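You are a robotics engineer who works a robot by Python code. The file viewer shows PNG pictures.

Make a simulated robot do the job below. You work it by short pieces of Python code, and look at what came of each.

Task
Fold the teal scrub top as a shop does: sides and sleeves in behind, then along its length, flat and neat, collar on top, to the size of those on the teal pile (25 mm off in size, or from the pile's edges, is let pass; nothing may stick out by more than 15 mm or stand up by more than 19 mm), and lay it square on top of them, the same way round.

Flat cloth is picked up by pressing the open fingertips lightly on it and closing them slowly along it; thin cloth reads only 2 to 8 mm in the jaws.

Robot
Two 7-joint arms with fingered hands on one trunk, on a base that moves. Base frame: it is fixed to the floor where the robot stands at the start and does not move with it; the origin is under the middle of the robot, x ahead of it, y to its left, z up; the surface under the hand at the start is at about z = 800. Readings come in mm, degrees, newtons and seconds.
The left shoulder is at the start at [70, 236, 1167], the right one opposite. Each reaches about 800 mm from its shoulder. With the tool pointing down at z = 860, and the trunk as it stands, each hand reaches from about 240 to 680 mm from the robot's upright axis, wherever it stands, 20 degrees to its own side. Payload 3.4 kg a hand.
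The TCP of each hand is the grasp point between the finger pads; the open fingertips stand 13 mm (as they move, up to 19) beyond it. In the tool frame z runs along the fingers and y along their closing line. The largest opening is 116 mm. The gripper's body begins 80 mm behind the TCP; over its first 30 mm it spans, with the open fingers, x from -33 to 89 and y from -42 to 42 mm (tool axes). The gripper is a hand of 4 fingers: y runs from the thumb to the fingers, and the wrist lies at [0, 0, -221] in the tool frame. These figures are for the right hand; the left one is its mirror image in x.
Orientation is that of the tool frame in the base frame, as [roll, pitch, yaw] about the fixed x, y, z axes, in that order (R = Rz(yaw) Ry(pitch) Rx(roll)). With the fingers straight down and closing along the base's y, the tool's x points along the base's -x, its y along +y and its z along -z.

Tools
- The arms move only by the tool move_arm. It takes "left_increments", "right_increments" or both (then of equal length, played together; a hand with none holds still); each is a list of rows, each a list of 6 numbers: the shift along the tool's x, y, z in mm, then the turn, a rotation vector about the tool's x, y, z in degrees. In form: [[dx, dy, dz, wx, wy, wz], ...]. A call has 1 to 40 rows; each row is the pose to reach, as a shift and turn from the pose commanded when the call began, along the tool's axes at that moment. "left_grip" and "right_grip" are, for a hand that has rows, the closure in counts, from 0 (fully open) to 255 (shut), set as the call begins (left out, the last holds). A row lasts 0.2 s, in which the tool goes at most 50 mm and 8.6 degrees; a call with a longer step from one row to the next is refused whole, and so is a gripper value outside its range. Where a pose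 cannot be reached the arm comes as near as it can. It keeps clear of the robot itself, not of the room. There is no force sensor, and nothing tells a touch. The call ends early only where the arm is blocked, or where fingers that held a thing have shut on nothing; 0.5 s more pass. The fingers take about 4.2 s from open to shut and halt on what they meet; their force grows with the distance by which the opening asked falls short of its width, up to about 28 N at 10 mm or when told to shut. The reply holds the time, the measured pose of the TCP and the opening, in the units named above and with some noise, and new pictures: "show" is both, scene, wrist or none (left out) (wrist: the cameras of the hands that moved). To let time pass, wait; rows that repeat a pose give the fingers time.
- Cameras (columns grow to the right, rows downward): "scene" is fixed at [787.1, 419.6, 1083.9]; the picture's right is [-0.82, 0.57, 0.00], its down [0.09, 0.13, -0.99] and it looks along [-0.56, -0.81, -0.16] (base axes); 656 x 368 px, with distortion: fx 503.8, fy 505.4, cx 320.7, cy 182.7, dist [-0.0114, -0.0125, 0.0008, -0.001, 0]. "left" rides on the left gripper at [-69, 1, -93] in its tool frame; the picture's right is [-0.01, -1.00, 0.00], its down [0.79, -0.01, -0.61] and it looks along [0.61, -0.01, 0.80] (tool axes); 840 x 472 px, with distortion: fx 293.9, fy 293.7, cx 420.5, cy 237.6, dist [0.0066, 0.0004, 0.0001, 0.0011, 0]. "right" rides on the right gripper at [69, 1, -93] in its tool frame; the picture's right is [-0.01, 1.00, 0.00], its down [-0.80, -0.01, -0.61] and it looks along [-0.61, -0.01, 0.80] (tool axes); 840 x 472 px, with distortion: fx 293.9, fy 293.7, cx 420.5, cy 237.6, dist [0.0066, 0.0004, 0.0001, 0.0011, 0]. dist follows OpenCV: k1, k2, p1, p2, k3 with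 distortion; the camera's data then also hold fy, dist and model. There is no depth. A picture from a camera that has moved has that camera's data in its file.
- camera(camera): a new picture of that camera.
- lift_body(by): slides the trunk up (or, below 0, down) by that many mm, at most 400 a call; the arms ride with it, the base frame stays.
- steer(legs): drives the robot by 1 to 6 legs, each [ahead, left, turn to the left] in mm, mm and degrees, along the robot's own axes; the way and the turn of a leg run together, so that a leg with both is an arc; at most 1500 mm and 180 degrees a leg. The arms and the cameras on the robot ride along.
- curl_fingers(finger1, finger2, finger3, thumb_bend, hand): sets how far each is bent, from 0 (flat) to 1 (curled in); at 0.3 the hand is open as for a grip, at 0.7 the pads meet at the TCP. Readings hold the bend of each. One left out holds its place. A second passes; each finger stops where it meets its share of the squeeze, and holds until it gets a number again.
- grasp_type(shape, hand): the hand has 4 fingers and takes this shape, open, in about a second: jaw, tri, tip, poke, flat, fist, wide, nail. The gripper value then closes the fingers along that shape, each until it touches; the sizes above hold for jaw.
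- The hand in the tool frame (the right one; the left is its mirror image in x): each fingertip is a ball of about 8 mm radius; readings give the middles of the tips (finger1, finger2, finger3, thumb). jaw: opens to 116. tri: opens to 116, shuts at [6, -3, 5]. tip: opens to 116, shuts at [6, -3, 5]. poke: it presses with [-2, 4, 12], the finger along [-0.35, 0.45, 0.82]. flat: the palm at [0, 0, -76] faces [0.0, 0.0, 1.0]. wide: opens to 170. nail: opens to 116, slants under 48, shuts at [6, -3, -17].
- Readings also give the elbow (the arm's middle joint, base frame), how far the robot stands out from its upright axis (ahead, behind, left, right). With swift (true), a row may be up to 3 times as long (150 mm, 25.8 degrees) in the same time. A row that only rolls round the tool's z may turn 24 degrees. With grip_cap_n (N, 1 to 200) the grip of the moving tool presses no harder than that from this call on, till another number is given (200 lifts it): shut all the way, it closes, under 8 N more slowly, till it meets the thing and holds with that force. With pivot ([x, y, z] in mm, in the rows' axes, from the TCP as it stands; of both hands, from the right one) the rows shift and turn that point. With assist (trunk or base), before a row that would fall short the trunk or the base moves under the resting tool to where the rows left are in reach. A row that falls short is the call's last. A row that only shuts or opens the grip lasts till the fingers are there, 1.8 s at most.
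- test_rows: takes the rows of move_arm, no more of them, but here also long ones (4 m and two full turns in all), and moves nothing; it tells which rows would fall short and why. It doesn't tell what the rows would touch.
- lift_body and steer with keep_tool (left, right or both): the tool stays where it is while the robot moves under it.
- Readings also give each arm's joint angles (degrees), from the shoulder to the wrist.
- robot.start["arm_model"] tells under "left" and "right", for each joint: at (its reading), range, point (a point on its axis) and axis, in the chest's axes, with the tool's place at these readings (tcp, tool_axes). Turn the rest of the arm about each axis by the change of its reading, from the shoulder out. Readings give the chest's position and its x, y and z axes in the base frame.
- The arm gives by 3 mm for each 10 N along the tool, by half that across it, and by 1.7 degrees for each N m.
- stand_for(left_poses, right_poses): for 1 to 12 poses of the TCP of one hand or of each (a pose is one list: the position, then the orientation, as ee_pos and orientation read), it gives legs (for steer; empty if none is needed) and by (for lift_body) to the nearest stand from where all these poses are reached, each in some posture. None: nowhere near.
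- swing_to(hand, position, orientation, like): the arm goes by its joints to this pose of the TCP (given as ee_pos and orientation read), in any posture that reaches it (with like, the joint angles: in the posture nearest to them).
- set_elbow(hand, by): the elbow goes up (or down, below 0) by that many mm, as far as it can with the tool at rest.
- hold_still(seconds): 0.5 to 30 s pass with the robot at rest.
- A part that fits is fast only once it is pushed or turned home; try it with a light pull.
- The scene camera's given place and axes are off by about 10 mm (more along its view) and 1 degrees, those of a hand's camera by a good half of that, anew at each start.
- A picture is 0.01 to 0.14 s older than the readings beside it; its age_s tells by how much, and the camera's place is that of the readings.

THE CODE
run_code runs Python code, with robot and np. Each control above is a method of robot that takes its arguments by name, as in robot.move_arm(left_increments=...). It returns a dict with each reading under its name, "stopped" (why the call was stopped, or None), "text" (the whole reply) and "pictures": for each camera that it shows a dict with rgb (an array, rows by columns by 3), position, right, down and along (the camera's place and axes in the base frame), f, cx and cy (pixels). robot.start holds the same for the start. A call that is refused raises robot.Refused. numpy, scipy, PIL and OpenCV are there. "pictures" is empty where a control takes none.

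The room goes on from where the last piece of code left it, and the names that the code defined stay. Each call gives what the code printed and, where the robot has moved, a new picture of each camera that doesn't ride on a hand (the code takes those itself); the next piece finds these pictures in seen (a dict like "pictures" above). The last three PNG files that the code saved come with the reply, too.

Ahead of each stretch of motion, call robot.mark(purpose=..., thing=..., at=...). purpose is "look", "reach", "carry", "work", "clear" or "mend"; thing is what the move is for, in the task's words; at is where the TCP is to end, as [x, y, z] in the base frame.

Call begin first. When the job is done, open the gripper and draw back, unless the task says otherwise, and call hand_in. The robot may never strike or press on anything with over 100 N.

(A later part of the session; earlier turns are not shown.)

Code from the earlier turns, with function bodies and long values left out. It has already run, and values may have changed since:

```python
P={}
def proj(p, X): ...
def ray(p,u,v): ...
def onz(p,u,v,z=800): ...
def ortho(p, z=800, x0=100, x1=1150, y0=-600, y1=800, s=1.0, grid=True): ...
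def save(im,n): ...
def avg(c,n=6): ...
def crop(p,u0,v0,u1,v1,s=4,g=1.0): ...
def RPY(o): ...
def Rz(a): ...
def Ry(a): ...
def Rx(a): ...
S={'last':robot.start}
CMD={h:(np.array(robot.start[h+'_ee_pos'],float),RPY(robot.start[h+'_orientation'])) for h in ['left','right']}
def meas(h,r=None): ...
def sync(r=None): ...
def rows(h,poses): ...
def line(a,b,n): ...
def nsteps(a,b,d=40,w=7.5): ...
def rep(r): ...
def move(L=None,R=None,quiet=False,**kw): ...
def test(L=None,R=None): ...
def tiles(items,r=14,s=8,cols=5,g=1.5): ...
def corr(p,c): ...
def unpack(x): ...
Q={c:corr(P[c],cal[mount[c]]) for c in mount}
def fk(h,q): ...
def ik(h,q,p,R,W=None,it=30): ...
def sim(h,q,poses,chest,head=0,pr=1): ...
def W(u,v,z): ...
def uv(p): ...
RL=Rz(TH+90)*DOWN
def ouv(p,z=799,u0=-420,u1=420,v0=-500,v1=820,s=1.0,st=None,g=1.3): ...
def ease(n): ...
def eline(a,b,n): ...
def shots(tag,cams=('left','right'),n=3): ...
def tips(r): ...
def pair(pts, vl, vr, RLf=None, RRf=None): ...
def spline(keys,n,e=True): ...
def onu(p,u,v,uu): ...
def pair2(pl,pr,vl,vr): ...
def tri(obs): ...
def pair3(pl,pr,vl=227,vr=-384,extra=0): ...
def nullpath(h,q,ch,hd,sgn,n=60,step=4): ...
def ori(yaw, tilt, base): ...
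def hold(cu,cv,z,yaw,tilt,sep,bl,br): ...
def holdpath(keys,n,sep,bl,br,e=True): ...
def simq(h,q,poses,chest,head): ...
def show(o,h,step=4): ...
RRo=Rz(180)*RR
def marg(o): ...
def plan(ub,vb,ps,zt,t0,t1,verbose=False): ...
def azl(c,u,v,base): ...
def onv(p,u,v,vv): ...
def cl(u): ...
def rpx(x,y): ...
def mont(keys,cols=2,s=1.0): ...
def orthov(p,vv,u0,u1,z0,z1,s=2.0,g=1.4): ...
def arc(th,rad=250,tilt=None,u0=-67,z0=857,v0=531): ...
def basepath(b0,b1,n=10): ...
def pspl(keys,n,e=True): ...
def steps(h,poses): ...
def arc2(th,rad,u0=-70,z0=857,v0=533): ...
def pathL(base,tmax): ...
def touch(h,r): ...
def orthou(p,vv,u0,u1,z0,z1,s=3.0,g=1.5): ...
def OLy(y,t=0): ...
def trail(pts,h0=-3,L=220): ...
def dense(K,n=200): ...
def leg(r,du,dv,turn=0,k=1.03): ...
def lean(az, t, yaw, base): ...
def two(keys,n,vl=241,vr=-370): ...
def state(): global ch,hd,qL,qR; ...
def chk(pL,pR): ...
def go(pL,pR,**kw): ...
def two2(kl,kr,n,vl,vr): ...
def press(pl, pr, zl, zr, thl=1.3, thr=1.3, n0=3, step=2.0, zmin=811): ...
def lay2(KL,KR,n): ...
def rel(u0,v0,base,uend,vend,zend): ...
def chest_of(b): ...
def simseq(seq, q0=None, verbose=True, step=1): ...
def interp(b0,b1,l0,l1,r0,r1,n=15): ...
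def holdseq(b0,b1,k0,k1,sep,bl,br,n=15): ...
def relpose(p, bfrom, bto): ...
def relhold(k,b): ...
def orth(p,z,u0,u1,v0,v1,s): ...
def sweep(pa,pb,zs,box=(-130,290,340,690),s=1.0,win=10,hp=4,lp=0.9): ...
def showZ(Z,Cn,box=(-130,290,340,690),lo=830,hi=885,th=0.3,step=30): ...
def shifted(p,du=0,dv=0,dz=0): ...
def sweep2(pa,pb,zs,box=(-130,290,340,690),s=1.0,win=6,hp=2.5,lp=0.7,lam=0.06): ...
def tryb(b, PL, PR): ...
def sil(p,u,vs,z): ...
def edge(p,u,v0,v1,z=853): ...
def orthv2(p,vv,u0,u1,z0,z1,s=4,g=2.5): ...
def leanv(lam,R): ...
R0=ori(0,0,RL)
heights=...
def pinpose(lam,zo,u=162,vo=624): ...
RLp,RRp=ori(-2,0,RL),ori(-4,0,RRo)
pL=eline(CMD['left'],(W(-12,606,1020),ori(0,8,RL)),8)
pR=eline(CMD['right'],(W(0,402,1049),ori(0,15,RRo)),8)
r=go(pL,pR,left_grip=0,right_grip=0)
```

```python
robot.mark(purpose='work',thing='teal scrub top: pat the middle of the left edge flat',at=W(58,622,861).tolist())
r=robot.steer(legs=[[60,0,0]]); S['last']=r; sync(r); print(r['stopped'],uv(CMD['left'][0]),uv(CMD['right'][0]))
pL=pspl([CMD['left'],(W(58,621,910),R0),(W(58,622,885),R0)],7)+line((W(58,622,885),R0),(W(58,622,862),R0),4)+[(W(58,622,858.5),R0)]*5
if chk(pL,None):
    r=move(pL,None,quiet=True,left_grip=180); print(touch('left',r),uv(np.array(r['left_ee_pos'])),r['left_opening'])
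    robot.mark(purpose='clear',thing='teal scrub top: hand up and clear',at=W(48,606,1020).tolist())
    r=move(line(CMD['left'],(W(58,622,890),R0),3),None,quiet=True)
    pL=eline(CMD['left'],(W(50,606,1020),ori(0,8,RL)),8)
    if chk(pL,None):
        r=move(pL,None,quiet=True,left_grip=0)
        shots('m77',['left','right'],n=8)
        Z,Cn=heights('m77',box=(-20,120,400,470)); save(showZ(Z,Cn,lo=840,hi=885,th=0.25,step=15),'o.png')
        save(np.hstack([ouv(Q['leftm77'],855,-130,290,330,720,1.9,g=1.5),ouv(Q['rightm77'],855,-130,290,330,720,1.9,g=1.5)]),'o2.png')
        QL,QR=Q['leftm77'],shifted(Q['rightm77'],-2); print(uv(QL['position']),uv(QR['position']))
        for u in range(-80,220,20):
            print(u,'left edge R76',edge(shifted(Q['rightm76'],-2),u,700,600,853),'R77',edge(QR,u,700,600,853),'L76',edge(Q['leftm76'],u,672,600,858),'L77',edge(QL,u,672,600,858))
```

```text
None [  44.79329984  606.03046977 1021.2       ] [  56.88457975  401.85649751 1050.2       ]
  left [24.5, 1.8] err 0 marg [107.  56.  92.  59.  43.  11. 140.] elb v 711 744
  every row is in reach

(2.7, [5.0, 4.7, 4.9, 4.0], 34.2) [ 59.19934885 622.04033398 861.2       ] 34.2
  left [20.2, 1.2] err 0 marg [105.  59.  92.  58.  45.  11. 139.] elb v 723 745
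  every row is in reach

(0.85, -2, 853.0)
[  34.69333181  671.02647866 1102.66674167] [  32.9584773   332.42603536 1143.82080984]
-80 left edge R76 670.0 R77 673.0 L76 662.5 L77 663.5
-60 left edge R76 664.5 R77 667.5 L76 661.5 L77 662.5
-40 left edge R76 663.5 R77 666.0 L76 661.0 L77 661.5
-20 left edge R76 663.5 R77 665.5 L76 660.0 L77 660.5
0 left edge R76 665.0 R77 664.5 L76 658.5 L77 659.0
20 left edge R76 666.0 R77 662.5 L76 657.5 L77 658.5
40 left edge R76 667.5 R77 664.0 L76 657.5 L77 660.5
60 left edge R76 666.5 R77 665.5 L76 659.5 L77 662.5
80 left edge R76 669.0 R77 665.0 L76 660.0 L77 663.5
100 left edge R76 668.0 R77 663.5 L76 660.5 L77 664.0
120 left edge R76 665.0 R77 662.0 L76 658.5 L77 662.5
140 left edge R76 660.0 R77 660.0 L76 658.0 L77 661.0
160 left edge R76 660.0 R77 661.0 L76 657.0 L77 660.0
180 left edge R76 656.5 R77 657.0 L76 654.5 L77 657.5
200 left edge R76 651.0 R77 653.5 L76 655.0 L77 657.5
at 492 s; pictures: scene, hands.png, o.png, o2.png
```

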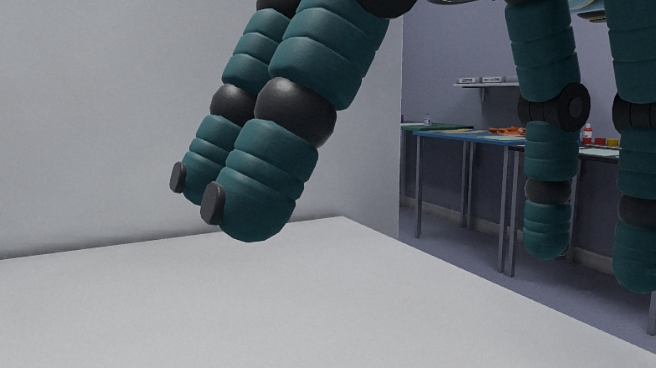

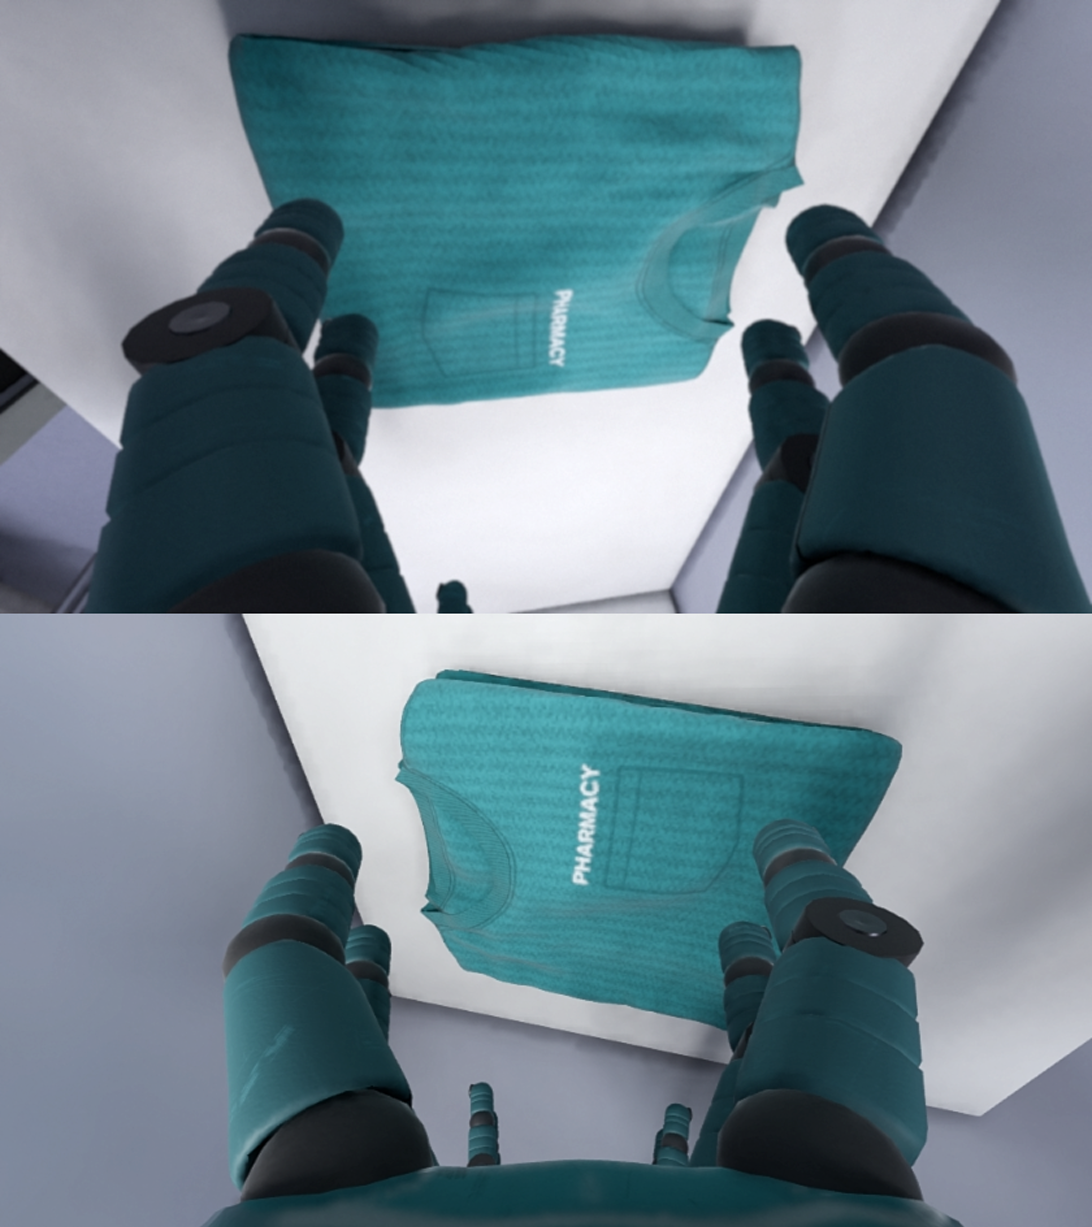

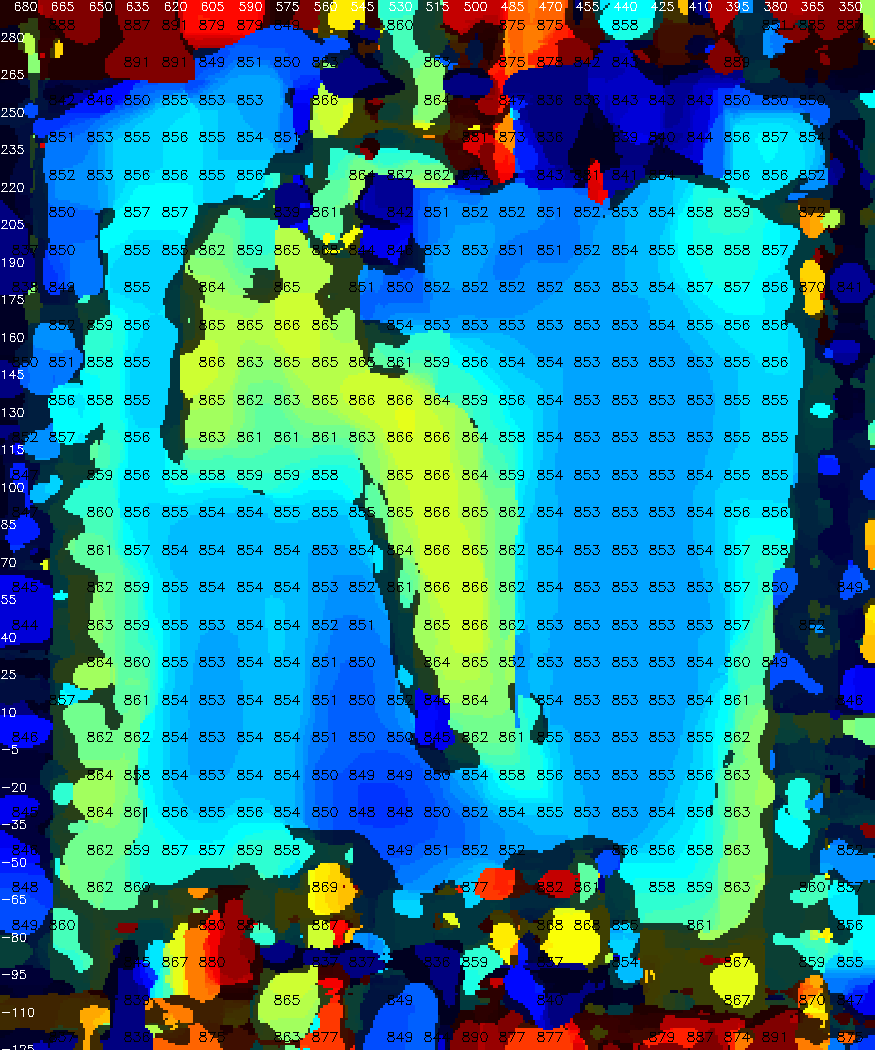

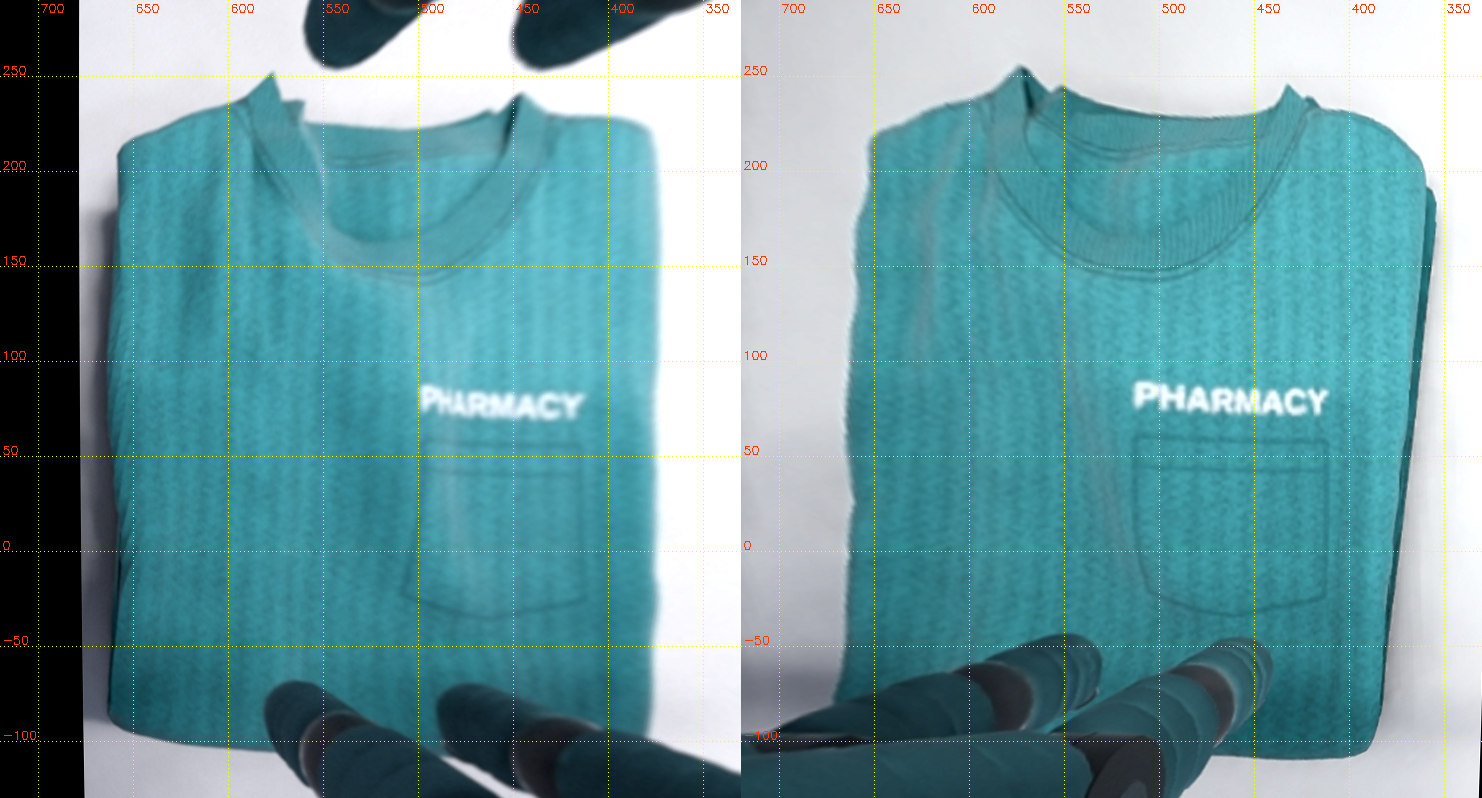

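```python
r0=S['last']
l=np.array(r0['left_ee_pos']); h=np.radians(r0['robot x, y, heading'][2])
robot.mark(purpose='clear', thing='teal scrub top', at=[float(l[0]-200*np.cos(h)), float(l[1]-200*np.sin(h)), float(l[2])])
r=robot.steer(legs=[[-200,0,0]]); S['last']=r; sync(r)
print(r['stopped']); print(r['text'][:900])
from PIL import Image
for c in ('left','right'):
    p=robot.camera(camera=c)['pictures'][c]
    Image.fromarray(p['rgb']).save(f'/tmp/final_{c}.png')
```

```text
None
time: 494.1
left_ee_pos: [494.6, 553.5, 1018.7]
left_orientation: [-172.2, -0.2, -99.0]
left_opening: 115.1
left_shape: jaw
left_bend: [0.3, 0.3, 0.3, 0.31]
left_fingertips: [[-19.3, 65.9, 4.7], [19.3, 66.2, 5.5], [18.6, -66.3, 5.1], [-18.6, -66.1, 4.4]]
left_joint angles: [63.9, 41.4, -48.0, 86.7, -116.7, 104.6, 32.4]
left_elbow: [231.0, 733.0, 1140.0]
right_ee_pos: [469.9, 350.9, 1048.8]
right_orientation: [-165.2, 0.2, -99.1]
right_opening: 116.1
right_shape: jaw
right_bend: [0.3, 0.3, 0.3, 0.28]
right_fingertips: [[18.5, 65.0, 4.9], [-19.3, 66.8, 4.4], [-19.2, -65.7, 5.1], [17.2, -66.2, 5.2]]
right_joint angles: [87.6, -3.4, -76.5, 59.3, 67.8, -92.9, -119.7]
right_elbow: [205.0, 138.0, 1215.0]
trunk travel left (down, up): [-726.0, 214.0]
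robot x, y, heading: [-97.2, 379.3, -8.5]
stands out: [650.0, 260.0, 480.0, 290.0]
chest position: [-97.6, 380.9, 1219.1]
chest axes: [[0.9879, -0.
at 494 s; pictures: scene, final_left.png, final_right.png
```

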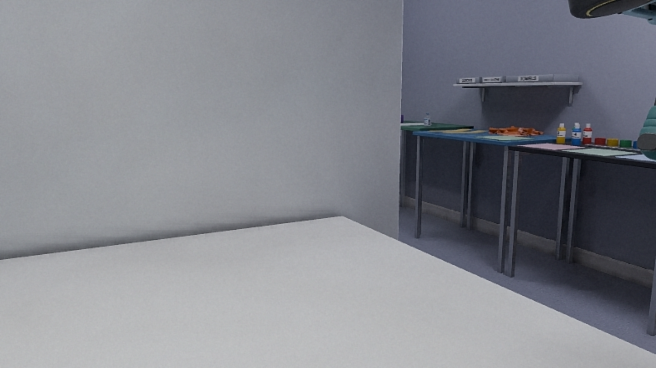

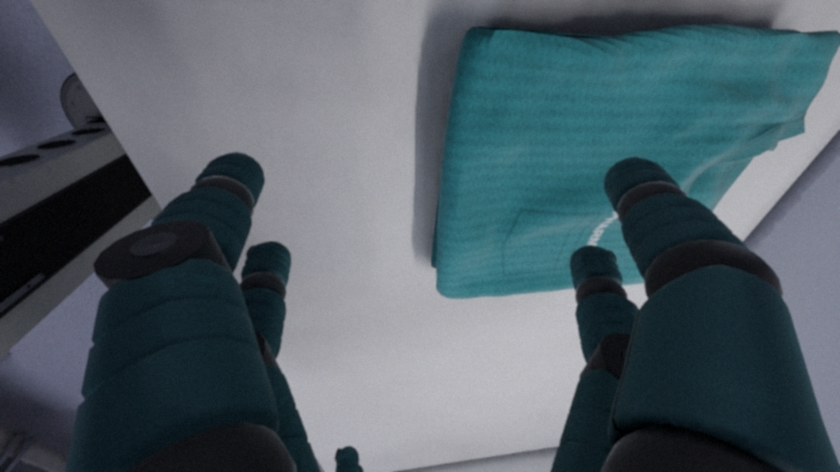

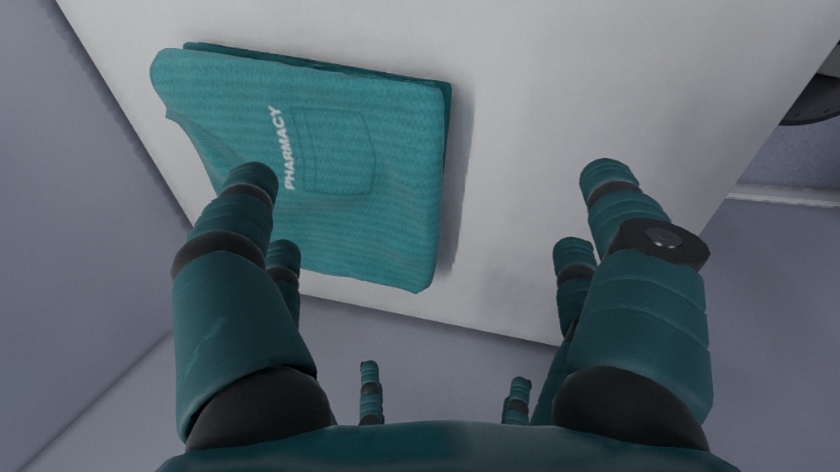

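Request:
hand_in()

```text
Handed in.
```

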